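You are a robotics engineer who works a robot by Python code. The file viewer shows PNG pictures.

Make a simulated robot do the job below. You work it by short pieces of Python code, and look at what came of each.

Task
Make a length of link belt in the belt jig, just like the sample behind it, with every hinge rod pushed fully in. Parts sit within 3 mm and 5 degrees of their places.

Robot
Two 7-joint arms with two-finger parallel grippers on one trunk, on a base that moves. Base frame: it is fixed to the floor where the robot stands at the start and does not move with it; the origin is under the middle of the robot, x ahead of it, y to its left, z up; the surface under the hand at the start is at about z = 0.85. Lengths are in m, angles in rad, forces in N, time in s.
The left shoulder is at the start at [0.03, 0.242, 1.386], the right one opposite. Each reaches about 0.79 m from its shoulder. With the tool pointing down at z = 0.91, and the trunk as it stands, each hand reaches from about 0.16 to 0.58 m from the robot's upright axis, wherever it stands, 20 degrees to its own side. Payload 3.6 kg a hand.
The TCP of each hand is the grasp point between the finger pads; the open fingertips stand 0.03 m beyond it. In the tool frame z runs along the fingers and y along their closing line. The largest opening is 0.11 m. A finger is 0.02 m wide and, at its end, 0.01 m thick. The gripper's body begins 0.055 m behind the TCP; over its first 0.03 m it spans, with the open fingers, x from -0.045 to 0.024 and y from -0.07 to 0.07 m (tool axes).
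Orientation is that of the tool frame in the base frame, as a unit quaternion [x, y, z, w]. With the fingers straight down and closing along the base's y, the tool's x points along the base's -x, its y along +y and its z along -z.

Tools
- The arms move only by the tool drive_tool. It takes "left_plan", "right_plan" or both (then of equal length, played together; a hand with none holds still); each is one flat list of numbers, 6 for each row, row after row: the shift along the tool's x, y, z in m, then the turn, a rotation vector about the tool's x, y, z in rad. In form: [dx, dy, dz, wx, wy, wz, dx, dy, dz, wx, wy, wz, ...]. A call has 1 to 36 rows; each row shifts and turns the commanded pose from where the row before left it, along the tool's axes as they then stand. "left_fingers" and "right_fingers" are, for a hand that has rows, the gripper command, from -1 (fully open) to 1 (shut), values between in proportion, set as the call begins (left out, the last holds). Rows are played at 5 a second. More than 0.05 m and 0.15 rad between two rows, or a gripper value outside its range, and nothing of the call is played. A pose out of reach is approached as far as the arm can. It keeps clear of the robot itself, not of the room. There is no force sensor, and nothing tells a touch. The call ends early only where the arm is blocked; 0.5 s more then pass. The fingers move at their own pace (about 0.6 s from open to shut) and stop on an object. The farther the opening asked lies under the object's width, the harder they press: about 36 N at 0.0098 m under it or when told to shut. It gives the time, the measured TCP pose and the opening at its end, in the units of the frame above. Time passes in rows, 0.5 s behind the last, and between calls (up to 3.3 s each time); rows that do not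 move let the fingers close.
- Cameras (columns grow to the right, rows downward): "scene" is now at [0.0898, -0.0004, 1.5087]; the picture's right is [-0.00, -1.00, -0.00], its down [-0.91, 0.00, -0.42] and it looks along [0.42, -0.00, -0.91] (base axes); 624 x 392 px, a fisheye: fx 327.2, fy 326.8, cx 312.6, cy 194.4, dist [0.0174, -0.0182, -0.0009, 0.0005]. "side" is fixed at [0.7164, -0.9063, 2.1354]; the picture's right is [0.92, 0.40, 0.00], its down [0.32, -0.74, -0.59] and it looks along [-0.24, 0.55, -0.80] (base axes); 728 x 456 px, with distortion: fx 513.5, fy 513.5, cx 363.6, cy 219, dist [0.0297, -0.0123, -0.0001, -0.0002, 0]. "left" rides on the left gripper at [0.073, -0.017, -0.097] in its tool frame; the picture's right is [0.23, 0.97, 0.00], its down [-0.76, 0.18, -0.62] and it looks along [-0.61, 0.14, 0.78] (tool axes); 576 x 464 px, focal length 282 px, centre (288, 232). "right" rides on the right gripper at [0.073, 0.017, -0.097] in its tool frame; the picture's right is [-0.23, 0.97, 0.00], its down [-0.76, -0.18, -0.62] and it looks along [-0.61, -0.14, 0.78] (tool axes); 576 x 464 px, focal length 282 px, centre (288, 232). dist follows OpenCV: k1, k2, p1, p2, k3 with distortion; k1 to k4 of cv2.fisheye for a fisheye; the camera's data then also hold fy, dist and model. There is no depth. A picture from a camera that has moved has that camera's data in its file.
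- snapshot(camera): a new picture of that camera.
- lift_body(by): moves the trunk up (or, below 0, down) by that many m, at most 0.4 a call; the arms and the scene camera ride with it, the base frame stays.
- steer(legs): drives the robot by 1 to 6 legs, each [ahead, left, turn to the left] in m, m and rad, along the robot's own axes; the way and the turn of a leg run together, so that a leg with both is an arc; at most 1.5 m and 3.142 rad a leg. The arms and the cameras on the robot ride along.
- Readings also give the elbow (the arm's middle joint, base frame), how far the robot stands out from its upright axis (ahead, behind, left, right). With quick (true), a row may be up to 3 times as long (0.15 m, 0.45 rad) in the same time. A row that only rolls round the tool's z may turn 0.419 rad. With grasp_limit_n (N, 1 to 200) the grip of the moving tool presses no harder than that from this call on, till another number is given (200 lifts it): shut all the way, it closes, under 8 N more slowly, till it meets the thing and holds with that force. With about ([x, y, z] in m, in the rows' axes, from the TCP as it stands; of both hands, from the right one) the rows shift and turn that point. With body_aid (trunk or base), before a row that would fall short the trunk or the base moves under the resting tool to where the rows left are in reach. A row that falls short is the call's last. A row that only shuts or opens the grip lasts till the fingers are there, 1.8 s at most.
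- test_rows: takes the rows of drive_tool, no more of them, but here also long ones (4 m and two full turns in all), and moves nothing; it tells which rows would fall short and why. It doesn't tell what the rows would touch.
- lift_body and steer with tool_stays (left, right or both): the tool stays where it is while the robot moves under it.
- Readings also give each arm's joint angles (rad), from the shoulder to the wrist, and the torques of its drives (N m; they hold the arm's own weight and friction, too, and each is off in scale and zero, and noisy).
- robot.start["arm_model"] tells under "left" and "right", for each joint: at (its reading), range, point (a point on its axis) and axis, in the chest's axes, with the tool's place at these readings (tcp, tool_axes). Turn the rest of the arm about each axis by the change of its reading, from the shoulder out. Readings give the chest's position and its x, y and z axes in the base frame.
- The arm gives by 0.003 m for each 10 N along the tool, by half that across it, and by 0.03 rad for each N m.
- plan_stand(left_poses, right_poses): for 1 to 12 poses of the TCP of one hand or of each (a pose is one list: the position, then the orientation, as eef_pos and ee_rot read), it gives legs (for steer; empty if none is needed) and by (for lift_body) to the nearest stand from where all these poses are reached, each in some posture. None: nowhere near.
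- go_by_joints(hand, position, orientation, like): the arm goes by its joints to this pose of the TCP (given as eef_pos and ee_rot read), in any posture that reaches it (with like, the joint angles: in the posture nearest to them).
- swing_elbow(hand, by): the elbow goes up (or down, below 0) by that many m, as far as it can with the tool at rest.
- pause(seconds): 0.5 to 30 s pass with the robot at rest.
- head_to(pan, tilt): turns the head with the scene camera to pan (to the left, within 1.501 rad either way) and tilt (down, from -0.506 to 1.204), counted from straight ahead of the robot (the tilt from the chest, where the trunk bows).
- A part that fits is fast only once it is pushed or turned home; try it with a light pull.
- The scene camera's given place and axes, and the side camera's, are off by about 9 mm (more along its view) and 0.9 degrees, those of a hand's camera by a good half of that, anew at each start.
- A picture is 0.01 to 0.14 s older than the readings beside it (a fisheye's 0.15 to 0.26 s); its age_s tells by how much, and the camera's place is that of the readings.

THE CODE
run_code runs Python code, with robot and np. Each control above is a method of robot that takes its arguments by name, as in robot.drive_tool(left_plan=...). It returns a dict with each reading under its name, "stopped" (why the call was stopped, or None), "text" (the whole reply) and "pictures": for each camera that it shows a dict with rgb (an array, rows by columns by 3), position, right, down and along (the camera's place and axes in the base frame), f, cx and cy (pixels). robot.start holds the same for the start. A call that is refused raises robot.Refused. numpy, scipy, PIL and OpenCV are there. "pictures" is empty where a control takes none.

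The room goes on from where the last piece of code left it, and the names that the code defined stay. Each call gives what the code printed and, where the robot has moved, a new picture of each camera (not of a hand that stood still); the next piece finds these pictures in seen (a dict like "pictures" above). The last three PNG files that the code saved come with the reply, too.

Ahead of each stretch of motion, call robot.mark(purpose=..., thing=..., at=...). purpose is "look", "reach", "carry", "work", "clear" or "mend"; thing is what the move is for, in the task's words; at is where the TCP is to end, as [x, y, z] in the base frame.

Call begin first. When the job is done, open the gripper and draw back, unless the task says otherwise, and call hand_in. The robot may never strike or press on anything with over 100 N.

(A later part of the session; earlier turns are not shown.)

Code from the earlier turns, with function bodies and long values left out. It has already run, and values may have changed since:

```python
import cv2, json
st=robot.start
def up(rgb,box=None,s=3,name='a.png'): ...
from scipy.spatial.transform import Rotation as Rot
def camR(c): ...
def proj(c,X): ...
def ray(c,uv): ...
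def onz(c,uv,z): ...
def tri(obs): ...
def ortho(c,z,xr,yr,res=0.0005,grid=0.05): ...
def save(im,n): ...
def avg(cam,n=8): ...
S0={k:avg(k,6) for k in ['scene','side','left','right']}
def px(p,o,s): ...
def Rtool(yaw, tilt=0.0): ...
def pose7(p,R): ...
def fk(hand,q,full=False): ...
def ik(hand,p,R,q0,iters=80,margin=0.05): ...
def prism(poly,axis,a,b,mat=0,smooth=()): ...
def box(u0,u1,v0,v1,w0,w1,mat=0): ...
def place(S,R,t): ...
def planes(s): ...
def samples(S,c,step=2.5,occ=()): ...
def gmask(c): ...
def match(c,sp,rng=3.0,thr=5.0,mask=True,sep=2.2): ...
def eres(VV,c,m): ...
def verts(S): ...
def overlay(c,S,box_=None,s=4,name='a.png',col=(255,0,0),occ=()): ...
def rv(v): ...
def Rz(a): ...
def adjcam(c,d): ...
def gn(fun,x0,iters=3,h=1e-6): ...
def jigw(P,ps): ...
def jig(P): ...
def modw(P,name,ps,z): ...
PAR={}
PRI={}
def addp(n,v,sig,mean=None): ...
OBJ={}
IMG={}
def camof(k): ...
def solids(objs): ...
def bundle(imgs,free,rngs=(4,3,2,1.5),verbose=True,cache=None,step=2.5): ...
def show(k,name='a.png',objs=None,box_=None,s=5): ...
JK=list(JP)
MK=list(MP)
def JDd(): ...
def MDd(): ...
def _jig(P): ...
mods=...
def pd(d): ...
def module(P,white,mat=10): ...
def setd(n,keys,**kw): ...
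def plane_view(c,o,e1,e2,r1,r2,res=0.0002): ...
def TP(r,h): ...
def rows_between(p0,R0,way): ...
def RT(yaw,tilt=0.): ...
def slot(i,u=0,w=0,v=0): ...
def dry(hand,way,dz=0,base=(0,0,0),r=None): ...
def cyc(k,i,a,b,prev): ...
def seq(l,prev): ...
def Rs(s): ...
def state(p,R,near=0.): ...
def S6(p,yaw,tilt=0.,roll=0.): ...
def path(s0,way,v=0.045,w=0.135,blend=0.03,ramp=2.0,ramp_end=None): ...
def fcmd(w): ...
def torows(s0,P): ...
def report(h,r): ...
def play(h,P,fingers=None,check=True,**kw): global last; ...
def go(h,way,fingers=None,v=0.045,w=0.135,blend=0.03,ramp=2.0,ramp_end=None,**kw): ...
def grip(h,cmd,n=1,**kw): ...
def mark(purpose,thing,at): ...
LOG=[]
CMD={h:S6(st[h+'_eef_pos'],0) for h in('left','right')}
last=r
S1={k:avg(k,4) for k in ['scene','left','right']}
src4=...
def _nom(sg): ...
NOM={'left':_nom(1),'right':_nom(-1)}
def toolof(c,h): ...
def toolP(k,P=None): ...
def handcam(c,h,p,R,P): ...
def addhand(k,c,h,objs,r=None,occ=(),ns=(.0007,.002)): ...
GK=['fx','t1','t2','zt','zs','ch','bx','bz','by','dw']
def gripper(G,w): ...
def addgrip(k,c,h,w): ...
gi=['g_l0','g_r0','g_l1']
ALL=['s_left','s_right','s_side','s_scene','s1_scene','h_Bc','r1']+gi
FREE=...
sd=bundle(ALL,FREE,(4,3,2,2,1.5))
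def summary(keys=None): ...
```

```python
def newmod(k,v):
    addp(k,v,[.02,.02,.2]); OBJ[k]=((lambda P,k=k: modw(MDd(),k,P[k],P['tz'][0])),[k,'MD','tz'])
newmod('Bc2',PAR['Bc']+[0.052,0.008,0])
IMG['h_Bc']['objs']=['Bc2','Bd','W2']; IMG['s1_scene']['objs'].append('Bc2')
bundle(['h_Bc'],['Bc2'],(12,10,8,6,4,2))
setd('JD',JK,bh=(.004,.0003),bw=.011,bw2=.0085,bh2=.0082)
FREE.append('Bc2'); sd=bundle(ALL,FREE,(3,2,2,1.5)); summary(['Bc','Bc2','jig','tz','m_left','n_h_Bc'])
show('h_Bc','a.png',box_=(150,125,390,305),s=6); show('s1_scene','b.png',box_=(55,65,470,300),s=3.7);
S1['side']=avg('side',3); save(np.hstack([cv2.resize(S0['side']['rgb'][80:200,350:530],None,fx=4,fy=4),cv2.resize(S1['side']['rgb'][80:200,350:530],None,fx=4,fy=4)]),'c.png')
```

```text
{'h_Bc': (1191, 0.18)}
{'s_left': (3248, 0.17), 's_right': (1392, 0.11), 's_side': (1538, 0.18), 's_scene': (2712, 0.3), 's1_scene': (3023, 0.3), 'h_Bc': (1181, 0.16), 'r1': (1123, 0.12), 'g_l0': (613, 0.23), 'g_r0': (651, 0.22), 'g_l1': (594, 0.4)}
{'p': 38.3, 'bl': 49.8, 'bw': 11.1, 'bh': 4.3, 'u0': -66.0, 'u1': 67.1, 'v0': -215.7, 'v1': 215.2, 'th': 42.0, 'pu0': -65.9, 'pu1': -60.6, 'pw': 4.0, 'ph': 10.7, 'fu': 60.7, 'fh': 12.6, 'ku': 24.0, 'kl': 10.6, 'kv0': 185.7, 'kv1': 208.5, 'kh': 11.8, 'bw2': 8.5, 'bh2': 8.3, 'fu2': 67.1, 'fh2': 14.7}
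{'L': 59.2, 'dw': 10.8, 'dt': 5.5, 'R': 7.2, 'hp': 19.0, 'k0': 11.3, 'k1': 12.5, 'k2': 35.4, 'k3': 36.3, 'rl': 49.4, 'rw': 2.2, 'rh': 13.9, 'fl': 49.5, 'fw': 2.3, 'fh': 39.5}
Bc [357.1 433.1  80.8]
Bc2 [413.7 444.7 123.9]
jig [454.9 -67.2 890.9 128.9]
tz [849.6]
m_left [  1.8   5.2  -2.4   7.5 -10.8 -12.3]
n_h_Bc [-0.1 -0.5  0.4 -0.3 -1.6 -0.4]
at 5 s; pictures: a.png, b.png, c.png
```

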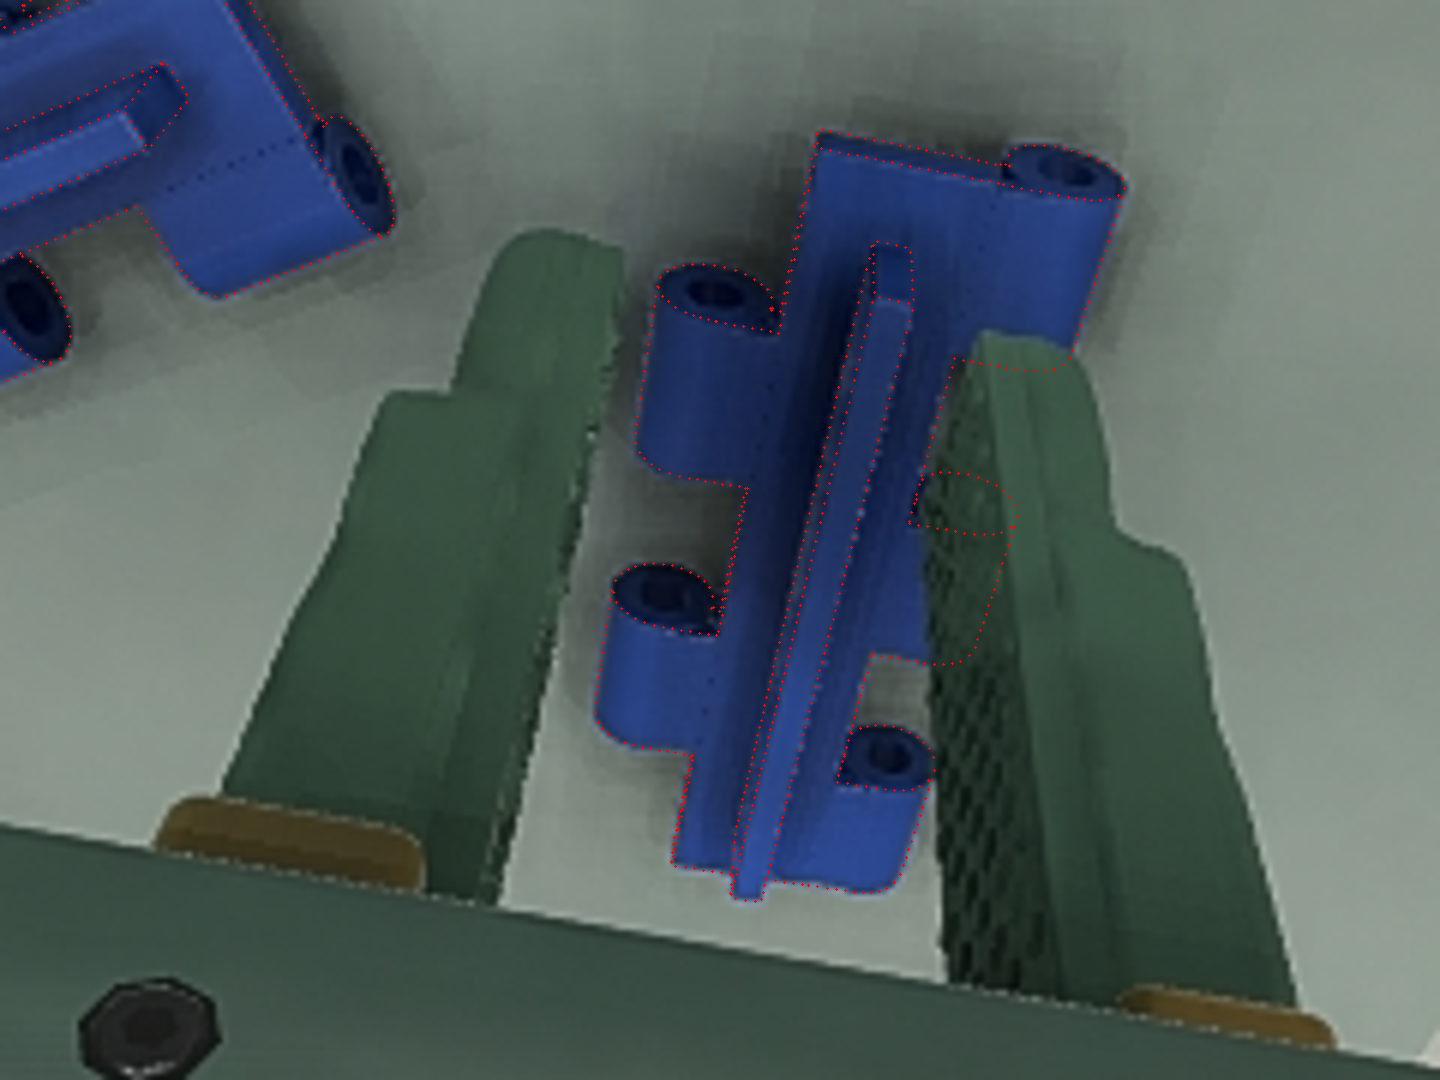

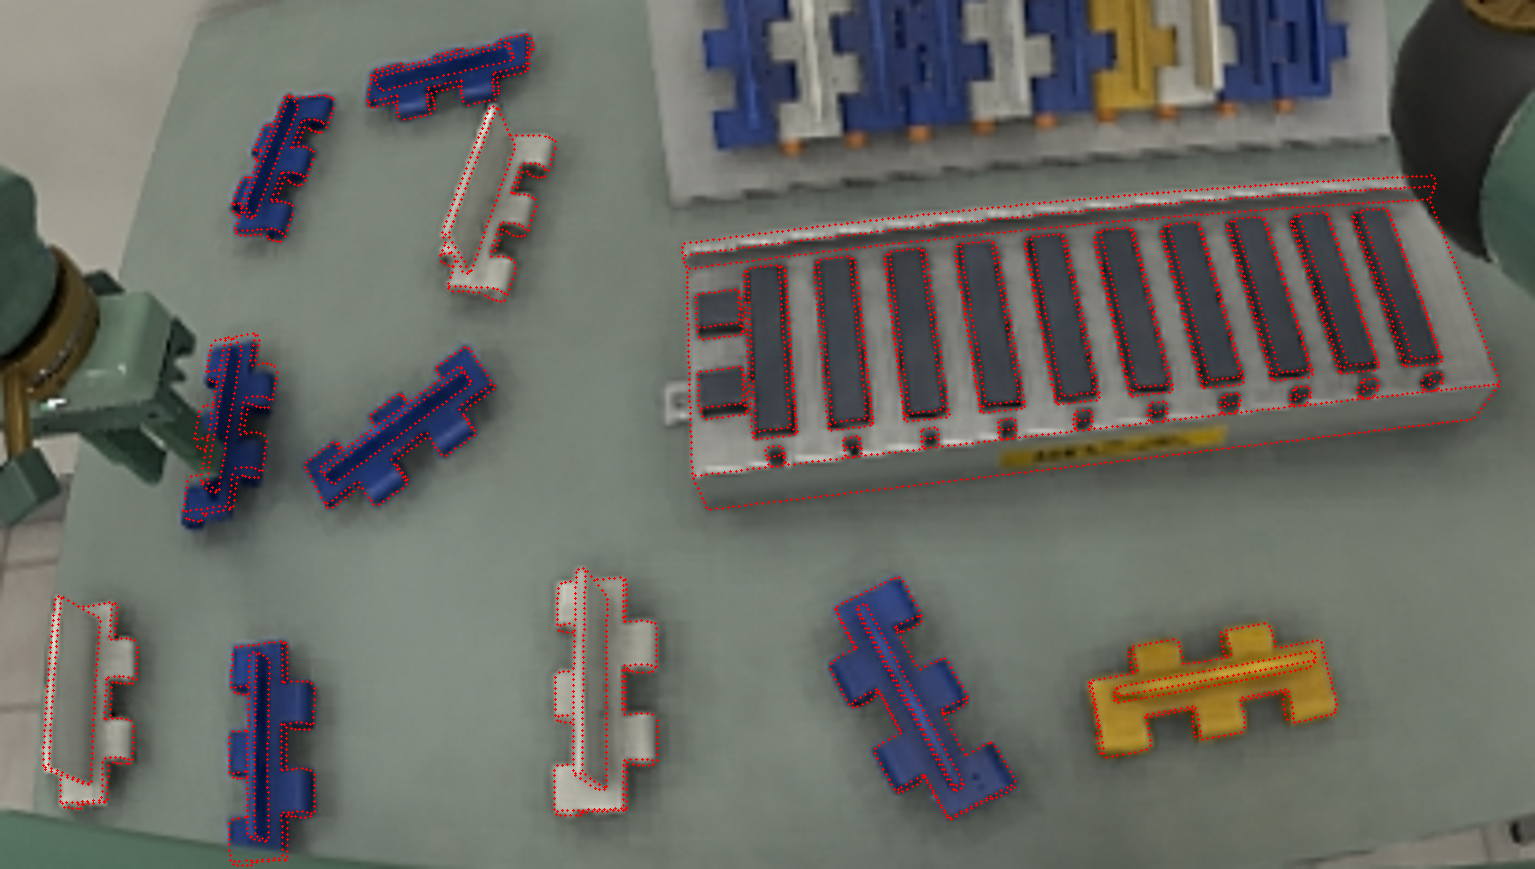

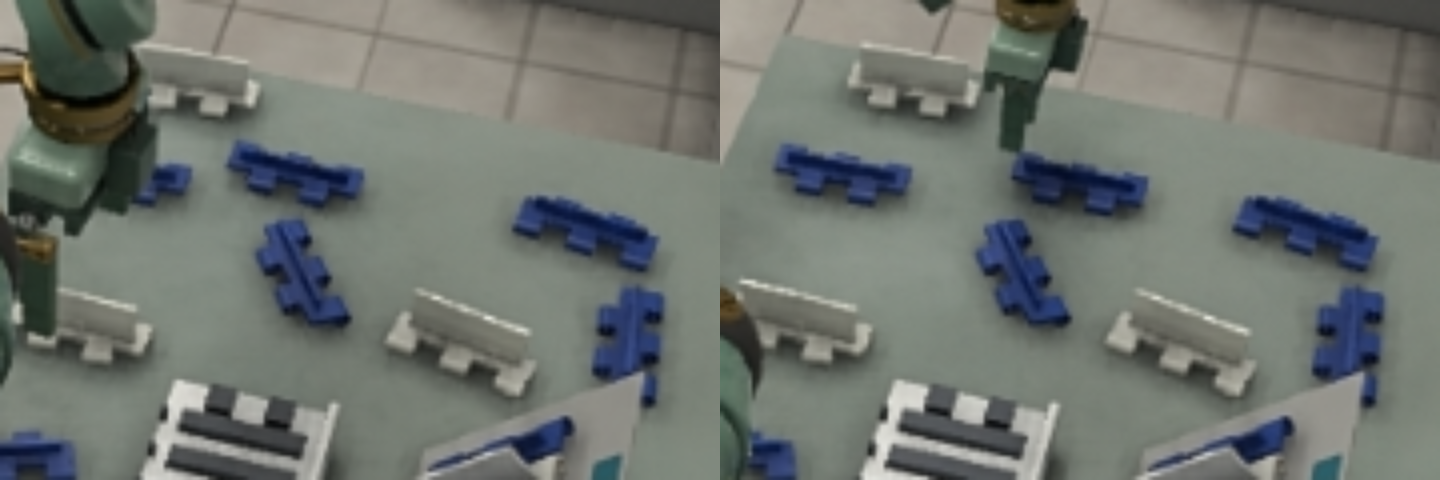

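```python
src5=r'''
def tstate(k): return state(*toolP(k),IMG[k]['cmd'][3])
def offs(k): return tstate(k)-IMG[k]['cmd']
def JT(): j=PAR['jig']; return j[:3].copy(),Rz(j[3])
def slot(i,u=0,w=0,v=0): p,R=JT(); return p+R@np.array([u,(5.5-i)*JDd()['p']+v,w])
def gz(k): return 2*MDd()['R']+0.03+(0.015 if k[0]=='W' else 0.0025)
def addheld(k,m,tp,tR):
    # module m was gripped with the tool at tp,tR
    x,y,a=PAR[m]; t=tR.T@(np.array([x,y,PAR['tz'][0]])-tp); t[1]=0; R=tR.T@Rz(a); HELD[m]=np.diag(np.sign(np.diag(R)))
    addp('hd_'+m,np.r_[t,0,0,0],[.002,.0006,.002,.004,.03,.004])
def heldT(m,P=None): P=P or PAR; d=P['hd_'+m]; return d[:3],rv(d[3:])@HELD[m]
def heldobj(k,m):
    def f(P):
        p,R=toolP(k,P); t,Rm=heldT(m,P); return place(module(MDd(),m[0]=='W',30),R@Rm,p+R@t)
    OBJ['H_'+k]=(f,['n_'+k,'hd_'+m,'MD']); return 'H_'+k
def gripocc(k,w):
    def f(P): return [dict(s,noedge=True) for s in place(gripper(dict(zip(GK,P['GD'])),w),*toolP(k,P)[::-1])]
    OBJ['O_'+k]=(f,[]); return 'O_'+k
def look(k,h,objs,n=3,**kw):
    c=avg(h,n); addhand(k,c,h,objs,**kw); IMG[k]['occ']=[gripocc(k,last[h+'_width'])]; return c
HELD={}
'''
exec(src5)
print(offs('h_Bc')*1000)
m='Bc2'; x,y,a=PAR[m]; g=S6((x,y,PAR['tz'][0]+gz(m)),a); g[:3]-=offs('h_Bc')[:3]*0.7
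mark('reach','first blue belt module',g)
go('left',[g+[0,0,.032,0,0,0],g],v=0.03,blend=0.02)
grip('left',1.0)
look('g1','left',[]); addheld('g1',m,*toolP('g1')); IMG['g1']['objs']=[heldobj('g1',m),'Bd']
bundle(['g1'],['hd_'+m,'n_g1'],(6,4,2,1.5)); print(PAR['hd_'+m]*1000,offs('g1')*1000)
show('g1','a.png',box_=(200,20,420,300),s=4.5);
```

```text
[-0.4637 -0.5587  1.5224 -2.4071 -1.0924 -0.8799]
t=6.3 left at [ 0.414   0.4454  0.8964  0.1281  0.0019 -0.0021] err mm [-0.   0.3  0.9] mrad [ 4.2  1.9 -2.1] w 0.0295 stopped None q [1.548, 1.11, -2.196, 1.522, -1.848, 1.014, -2.859]
t=7.3 left at [ 0.4135  0.4471  0.896   0.1281  0.0019 -0.0021] err mm [-0.5  2.   0.5] mrad [ 4.2  1.9 -2.1] w 0.0038 stopped None q [1.546, 1.108, -2.196, 1.52, -1.847, 1.012, -2.859]
{'g1': (785, 0.27)}
[-1.0727  0.0416 46.9952  2.5864  6.7674  1.4476] [-1.4066 -0.9721  0.7979  2.6458 -0.7719 -3.708 ]
at 7 s; pictures: scene, left, side, a.png
```

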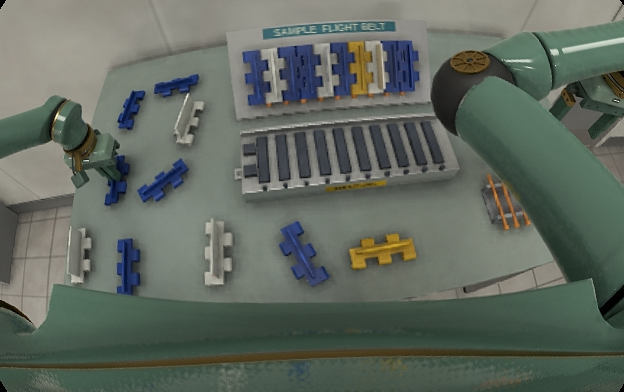

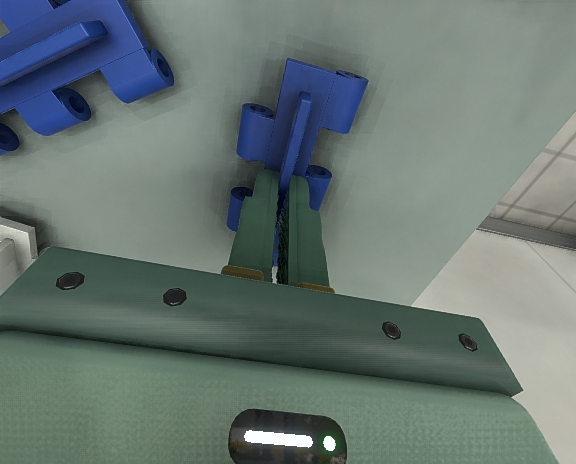

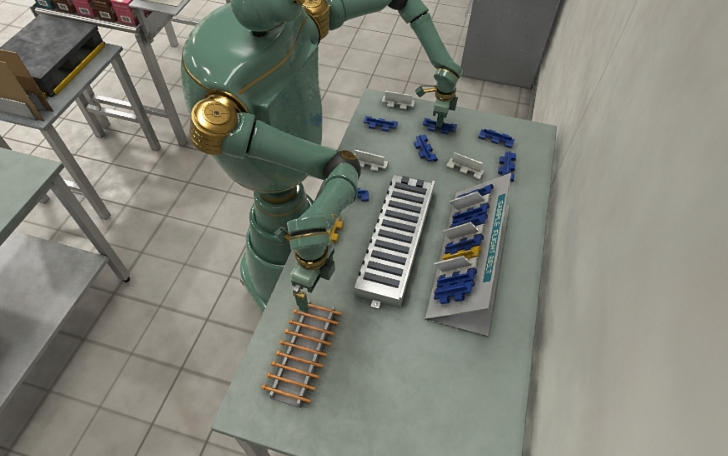

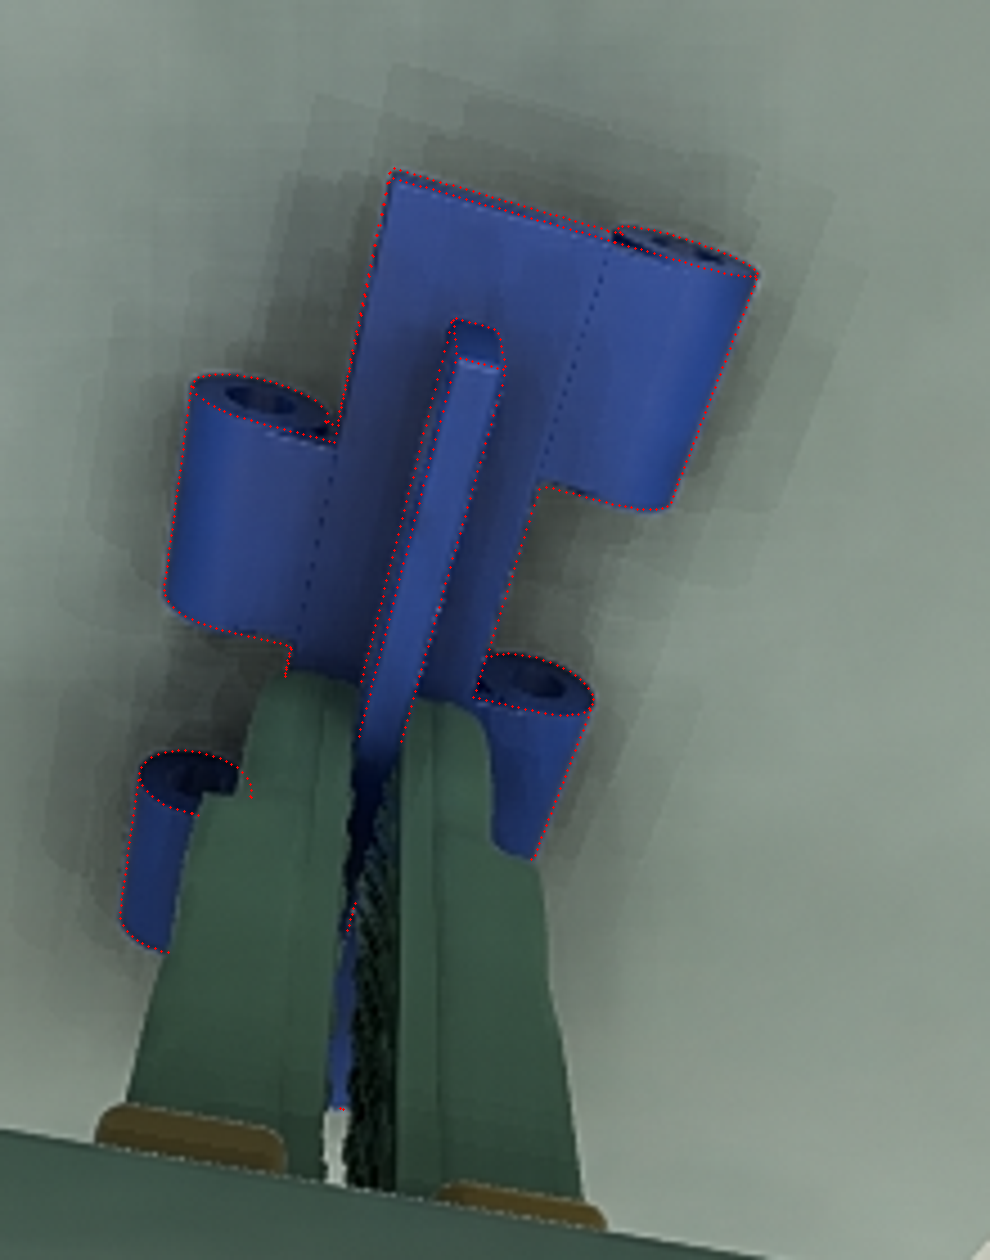

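```python
src6=r'''
def want(m,i,w=0.,u=0.,v=0.,near=0.,vertical=False):
    t,Rm=heldT(m); p=slot(i,u,w,v); Rj=JT()[1]; R=Rj@Rm.T
    if vertical: R=Rj@HELD[m].T
    return state(p-R@t,R,near)
def relerr(k,m,i):
    p,R=toolP(k); t,Rm=heldT(m); Rj=JT()[1]
    return Rj.T@(p+R@t-slot(i))*1000,Rot.from_matrix(Rj.T@R@Rm).as_rotvec()*1000
'''
exec(src6)
hv=want(m,1,0.022,vertical=True); print(hv)
mark('carry','first blue belt module',want(m,1))
a=CMD['left'].copy(); a[2]=0.985; b=hv.copy(); b[2]=0.985
go('left',[a,b,hv],blend=[0.05,0.03])
look('p1','left',['jig']); IMG['p1']['objs'].append(heldobj('p1',m))
bundle(['p1'],['hd_'+m,'n_p1'],(6,4,2,1.5)); print(PAR['hd_'+m]*1000,offs('p1')*1000,PAR['n_p1']*1000,relerr('p1',m,1))
show('p1','a.png',box_=(0,0,420,300),s=3.6);
```

```text
[ 0.4317  0.1034  0.9599  0.1289 -0.      0.    ]
t=10.2 left at [ 0.4327  0.1043  0.9594  0.1281  0.0019 -0.0021] err mm [ 1.   0.9 -0.5] mrad [-0.8  1.9 -2.1] w 0.0038 stopped None q [1.573, 0.433, -1.988, 1.7, -2.072, 1.342, -2.087]
{'p1': (2445, 0.25)}
[-0.9758 -0.1028 46.6435  2.6201  7.8224  1.1772] [ 0.2819  1.7498 -1.3828 -1.7268 -0.2379 -2.8293] [ 0.2371  0.9335 -1.2187  0.8924 -0.6398 -2.1286] (array([ 0.3961,  1.421 , 20.9691]), array([-5.4426,  8.0633, -2.9151]))
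at 10 s; pictures: scene, left, side, a.png
```

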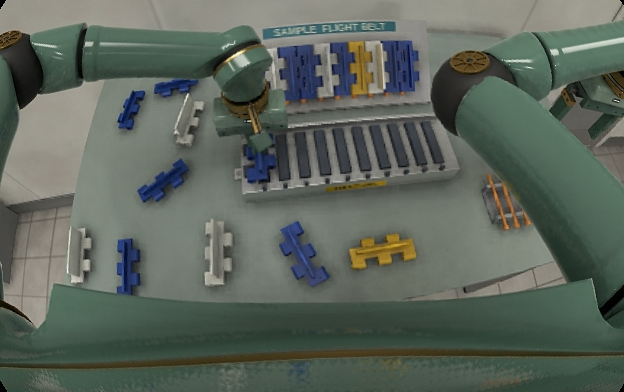

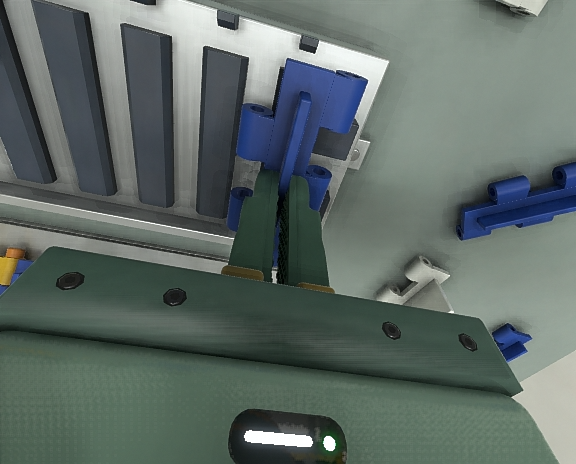

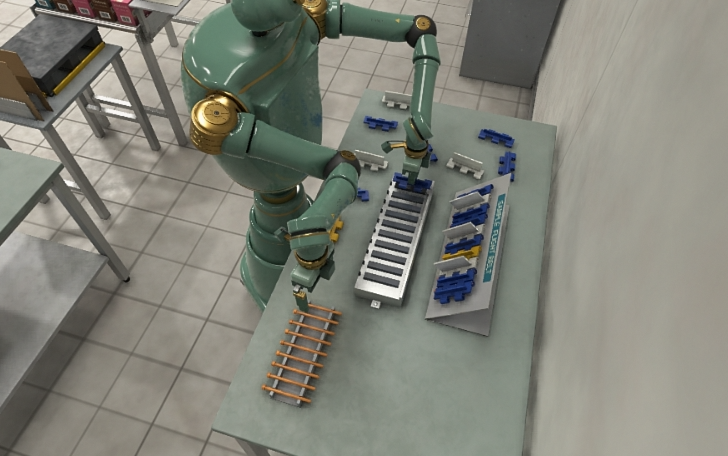

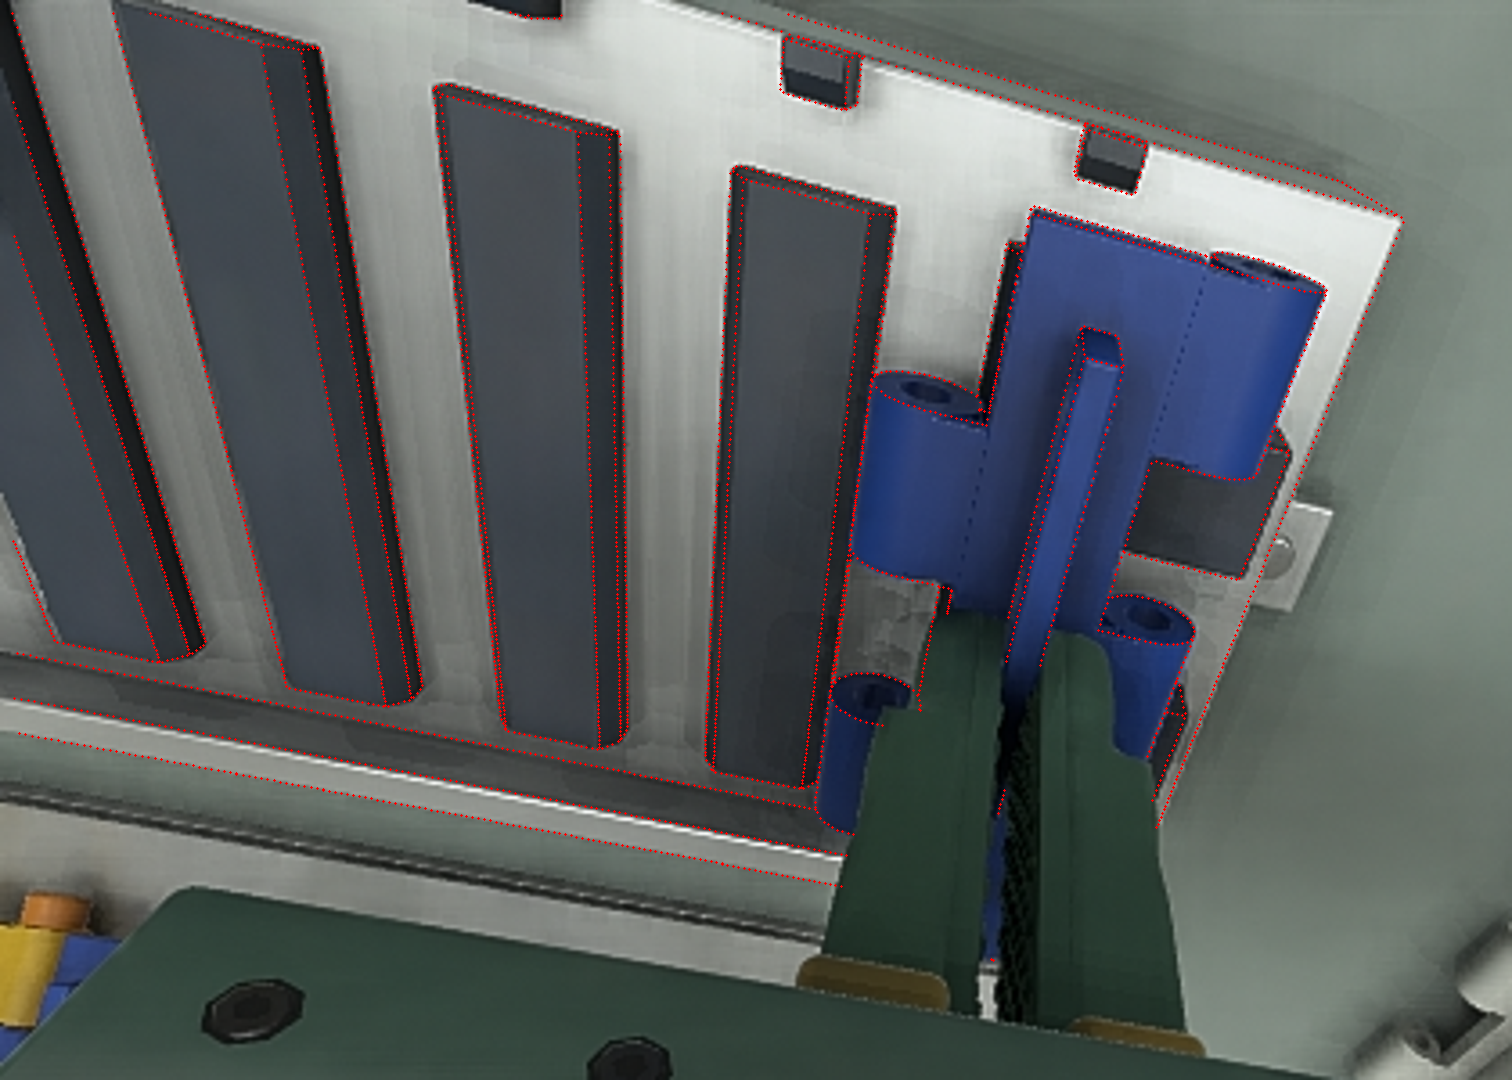

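```python
def addkeys(n,keys,**kw):
    for k,(v,s) in kw.items():
        keys.append(k); PAR[n]=np.r_[PAR[n],v]; PRI[n]=(np.r_[PRI[n][0],v],np.r_[PRI[n][1],s])
addkeys('JD',JK,pu2=(-.063,.002),ph1=(.008,.002))
setd('JD',JK,fu2=(.063,.001),fh=(.011,.002),fh2=(.015,.002),ph=.012,p=(.0381,.0001))
def jig(P):
    S=[box(P['u0'],P['u1'],P['v0'],P['v1'],-P['th'],0,1),prism([(P['fu'],0),(P['u1'],0),(P['u1'],P['fh2']),(P['fu2'],P['fh2']),(P['fu'],P['fh'])],1,P['v0'],P['v1'],3)]
    for i in range(10):
        v=(4.5-i)*P['p']; S.append(prism([(v-P['bw'],0),(v+P['bw'],0),(v+P['bw'],P['bh']),(v+P['bw2'],P['bh2']),(v-P['bw2'],P['bh2']),(v-P['bw'],P['bh'])],0,-P['bl'],P['bl'],2))
        S.append(prism([(P['pu0'],0),(P['pu1'],0),(P['pu1'],P['ph1']),(P['pu2'],P['ph']),(P['pu0'],P['ph'])],1,v-P['pw'],v+P['pw'],2))
    for sg in(-1,1): S.append(box(sg*P['ku']-P['kl'],sg*P['ku']+P['kl'],P['kv0'],P['kv1'],0,P['kh'],2))
    return S
IMG['p1']['objs']+=['Bc2'][:0]
IMG['s_side']['wt']=IMG['s_scene']['wt']=IMG['s1_scene']['wt']=0.25
ALL+=['g1','p1']; FREE+=['n_g1','n_p1','hd_Bc2']
sd=bundle(ALL,FREE,(3,2,2,1.5)); summary(['jig','tz','m_left','hd_Bc2']+['n_'+k for k in ALL if 'n_'+k in PAR]); print(relerr('p1',m,1),offs('p1')*1000)
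show('p1','a.png',box_=(100,0,420,260),s=4.8); up(IMG['p1']['c']['rgb'],(200,0,400,110),7,'b.png')
```

```text
{'s_left': (3242, 0.2), 's_right': (1425, 0.17), 's_side': (1569, 0.21), 's_scene': (2686, 0.31), 's1_scene': (3037, 0.3), 'h_Bc': (1185, 0.16), 'r1': (1121, 0.18), 'g_l0': (613, 0.24), 'g_r0': (651, 0.22), 'g_l1': (594, 0.38), 'g1': (785, 0.23), 'p1': (2457, 0.18)}
{'p': 38.2, 'bl': 49.8, 'bw': 11.1, 'bh': 4.5, 'u0': -65.5, 'u1': 68.0, 'v0': -215.0, 'v1': 215.1, 'th': 42.0, 'pu0': -65.7, 'pu1': -60.3, 'pw': 3.9, 'ph': 12.4, 'fu': 61.0, 'fh': 11.8, 'ku': 24.1, 'kl': 10.4, 'kv0': 185.3, 'kv1': 208.7, 'kh': 12.1, 'bw2': 8.4, 'bh2': 8.4, 'fu2': 62.8, 'fh2': 13.6, 'pu2': -63.2, 'ph1': 9.6}
{'L': 59.3, 'dw': 10.8, 'dt': 5.6, 'R': 7.4, 'hp': 19.0, 'k0': 11.5, 'k1': 12.5, 'k2': 35.4, 'k3': 36.3, 'rl': 49.6, 'rw': 2.3, 'rh': 14.1, 'fl': 49.6, 'fw': 2.3, 'fh': 39.7}
jig [454.5 -67.8 891.9 129.8]
tz [848.2]
m_left [  1.9   5.2  -2.4   7.7 -11.2 -12.1]
hd_Bc2 [-1.2 -0.  47.3  3.5  3.5  0.9]
n_s_left [-0.1  0.5 -0.4 -0.1  1.4  0.9]
n_s_right [-0.  -0.3  0.2  0.4 -0.2 -0.3]
n_h_Bc [-0.2  0.1 -0.1  0.5 -0.5  0.4]
n_r1 [ 0.2  0.2  0.3  0.5  0.2 -0.4]
n_g1 [ 0.  -0.8  0.6 -1.8  0.3 -0.5]
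n_p1 [-0.  -0.  -0.6  1.1 -1.2 -1.3]
(array([ 0.9054,  1.5433, 19.977 ]), array([-6.1791,  3.217 , -2.6832])) [ 0.0362  0.7974 -0.7512 -0.8734  0.3013 -2.7045]
at 10 s; pictures: a.png, b.png
```

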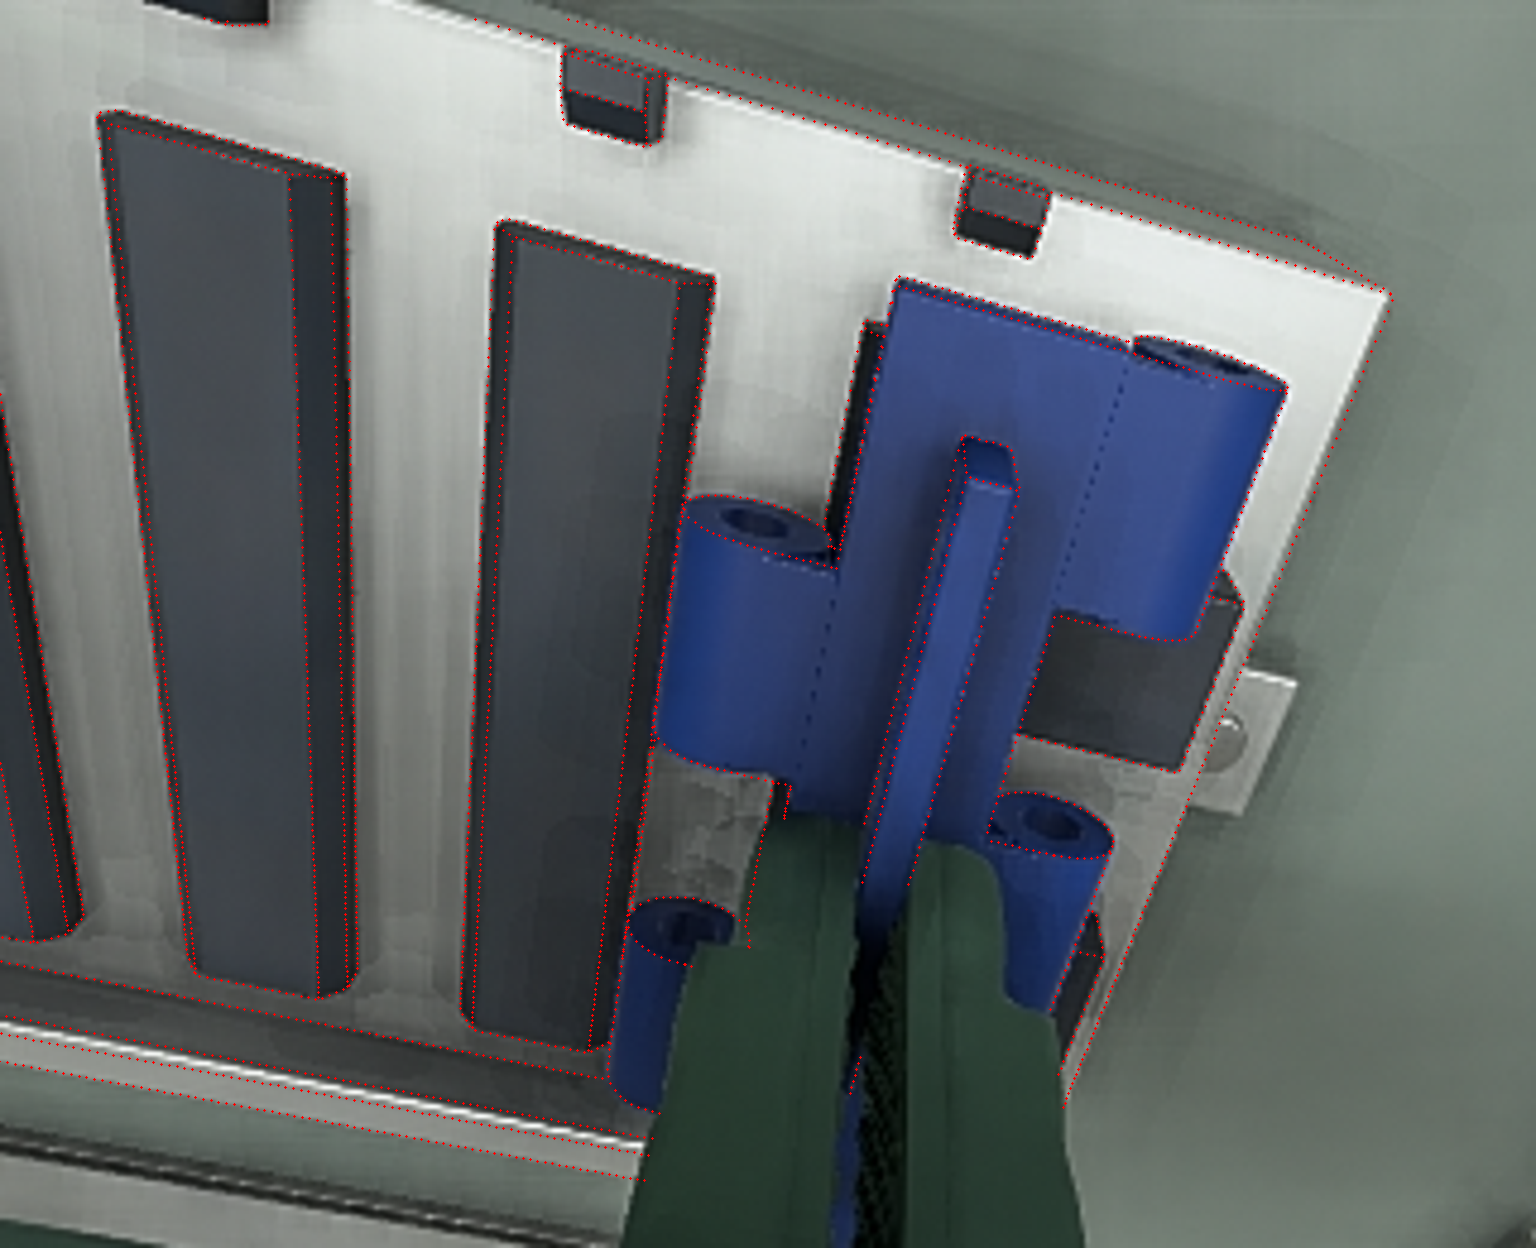

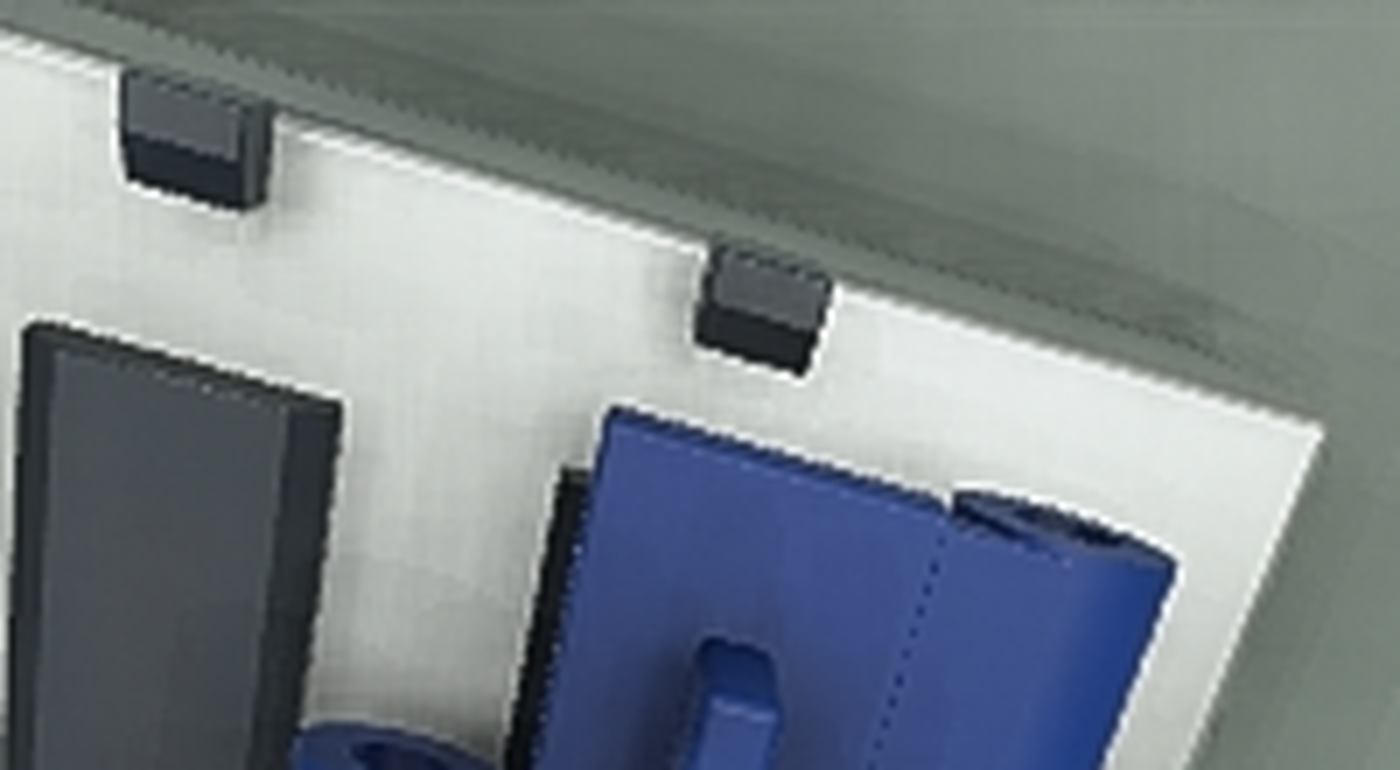

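```python
def seat(k,m,i,w=-0.0003,u=0.0002):
    o=offs(k); t=want(m,i,w,u,near=CMD['left'][3])-o
    t[4:]=np.clip(t[4:],-0.012,0.012); mid=t.copy(); mid[2]+=0.014
    go('left',[mid,t],v=0.007,blend=0.003,ramp=1,ramp_end=1.5); return t
def chk(k,m,i,objs):
    look(k,'left',objs); IMG[k]['objs'].append(heldobj(k,m))
    bundle([k],['hd_'+m,'n_'+k],(5,3,2,1.5)); print('held',PAR['hd_'+m]*1000,'offs',offs(k)*1000,'\nrel',relerr(k,m,i))
seat('p1',m,1); hd_prev=PAR['hd_'+m].copy()
chk('q1',m,1,['jig'])
show('q1','a.png',box_=(100,0,420,280),s=4.5);
```

```text
t=11.4 left at [0.4312 0.103  0.9435 0.1361 0.0144 0.005 ] err mm [0.1 1.6 3.9] mrad [ 4.5 11.2 -1.1] w 0.0037 stopped None q [1.539, 0.41, -2.002, 1.674, -2.103, 1.321, -2.053]
{'q1': (2486, 0.2)}
held [ -1.5438  -0.1128  47.05     3.403  -12.2281  -0.8991] offs [-0.3812 -0.2074  3.7195  8.1913 10.4825 -1.5375] 
rel (array([ 0.4553, -0.9749,  4.4707]), array([  1.3632, -25.9206,  10.8151]))
at 11 s; pictures: scene, left, side, a.png
```

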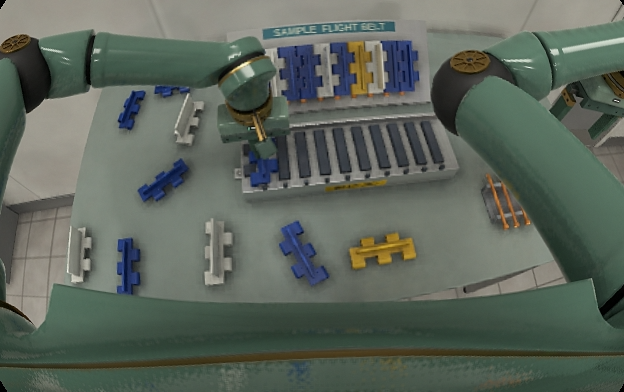

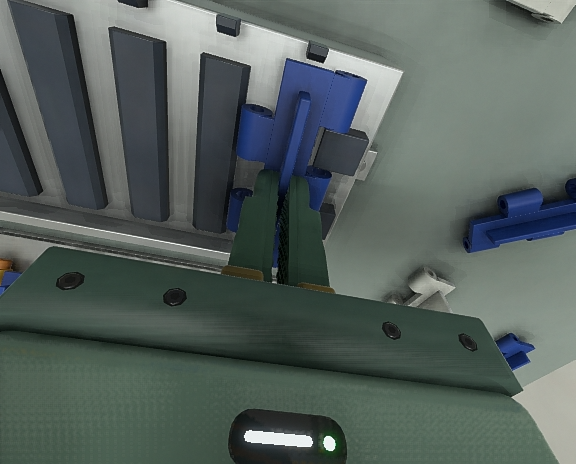

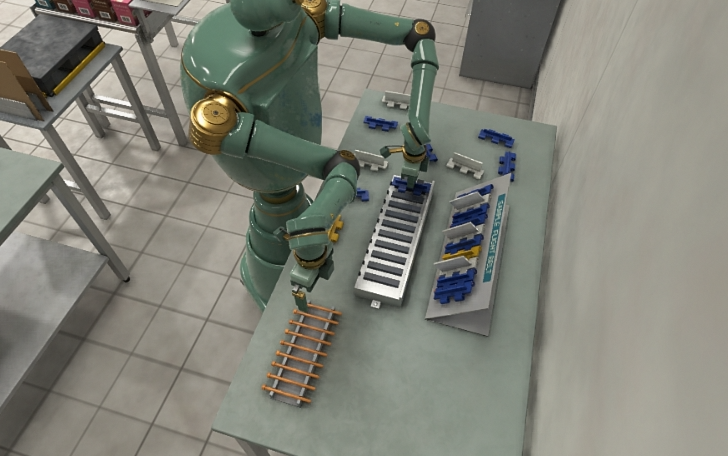

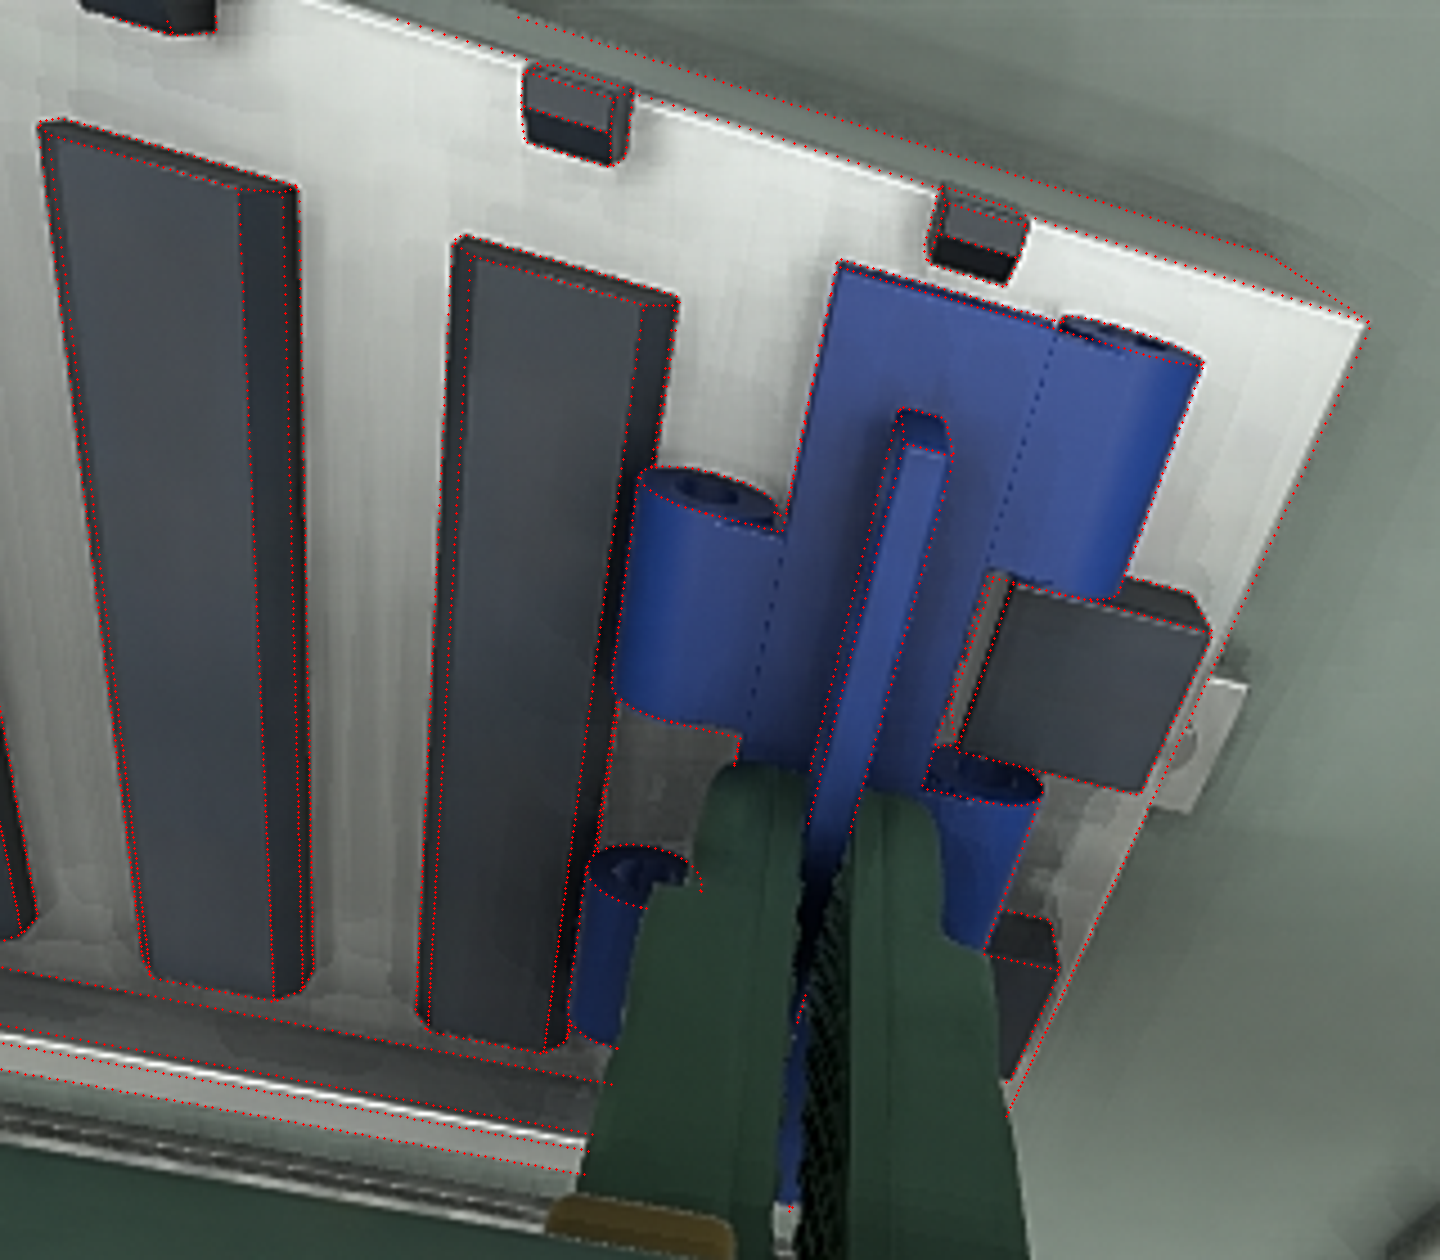

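```python
def wrench(h,r1,r0):
    q=np.array(r1[h+'_joint angles']); p,R,ax,pt=fk(h,q,True); C=np.array(r1['chest axes']).T
    J=np.vstack([C@np.cross(ax,p-pt).T,C@ax.T]); dt=np.array(r1[h+'_joint torques'])-np.array(r0[h+'_joint torques'])
    W=1/np.array([1,1,.6,.6,.1,.1,.1]); return dt,-np.linalg.lstsq(J.T*W[:,None],dt*W,rcond=None)[0],-np.linalg.lstsq(J[:3].T*W[:,None],dt*W,rcond=None)[0]
for l in LOG: print(l[2]['time'],l[2]['left_joint torques'])
print(wrench('left',LOG[-1][2],LOG[-2][2]))
c=avg('left',6); up(c['rgb'],(200,120,380,290),8,'a.png'); up(avg('scene',6)['rgb'],(225,115,305,200),14,'b.png'); up(avg('side',6)['rgb'],(380,160,450,215),16,'c.png')
```

```text
4.9 [8.88, -1.79, 6.42, 1.5, -0.17, 0.01, 0.25]
6.3 [12.41, 1.38, 6.01, 0.58, -0.17, -0.01, 0.23]
7.3 [11.54, 0.79, 5.99, 0.49, -0.08, 0.01, 0.21]
10.2 [14.95, 0.46, 7.21, 0.95, -0.02, -0.03, 0.18]
11.4 [13.01, 0.53, 4.47, -0.05, -0.44, -0.21, 0.04]
(array([-1.94,  0.07, -2.74, -1.  , -0.42, -0.18, -0.14]), array([-2.6947, -0.0503,  9.1413, -0.1405, -0.107 ,  0.1424]), array([-2.5111, -0.4502,  9.2178]))
at 11 s; pictures: a.png, b.png, c.png
```

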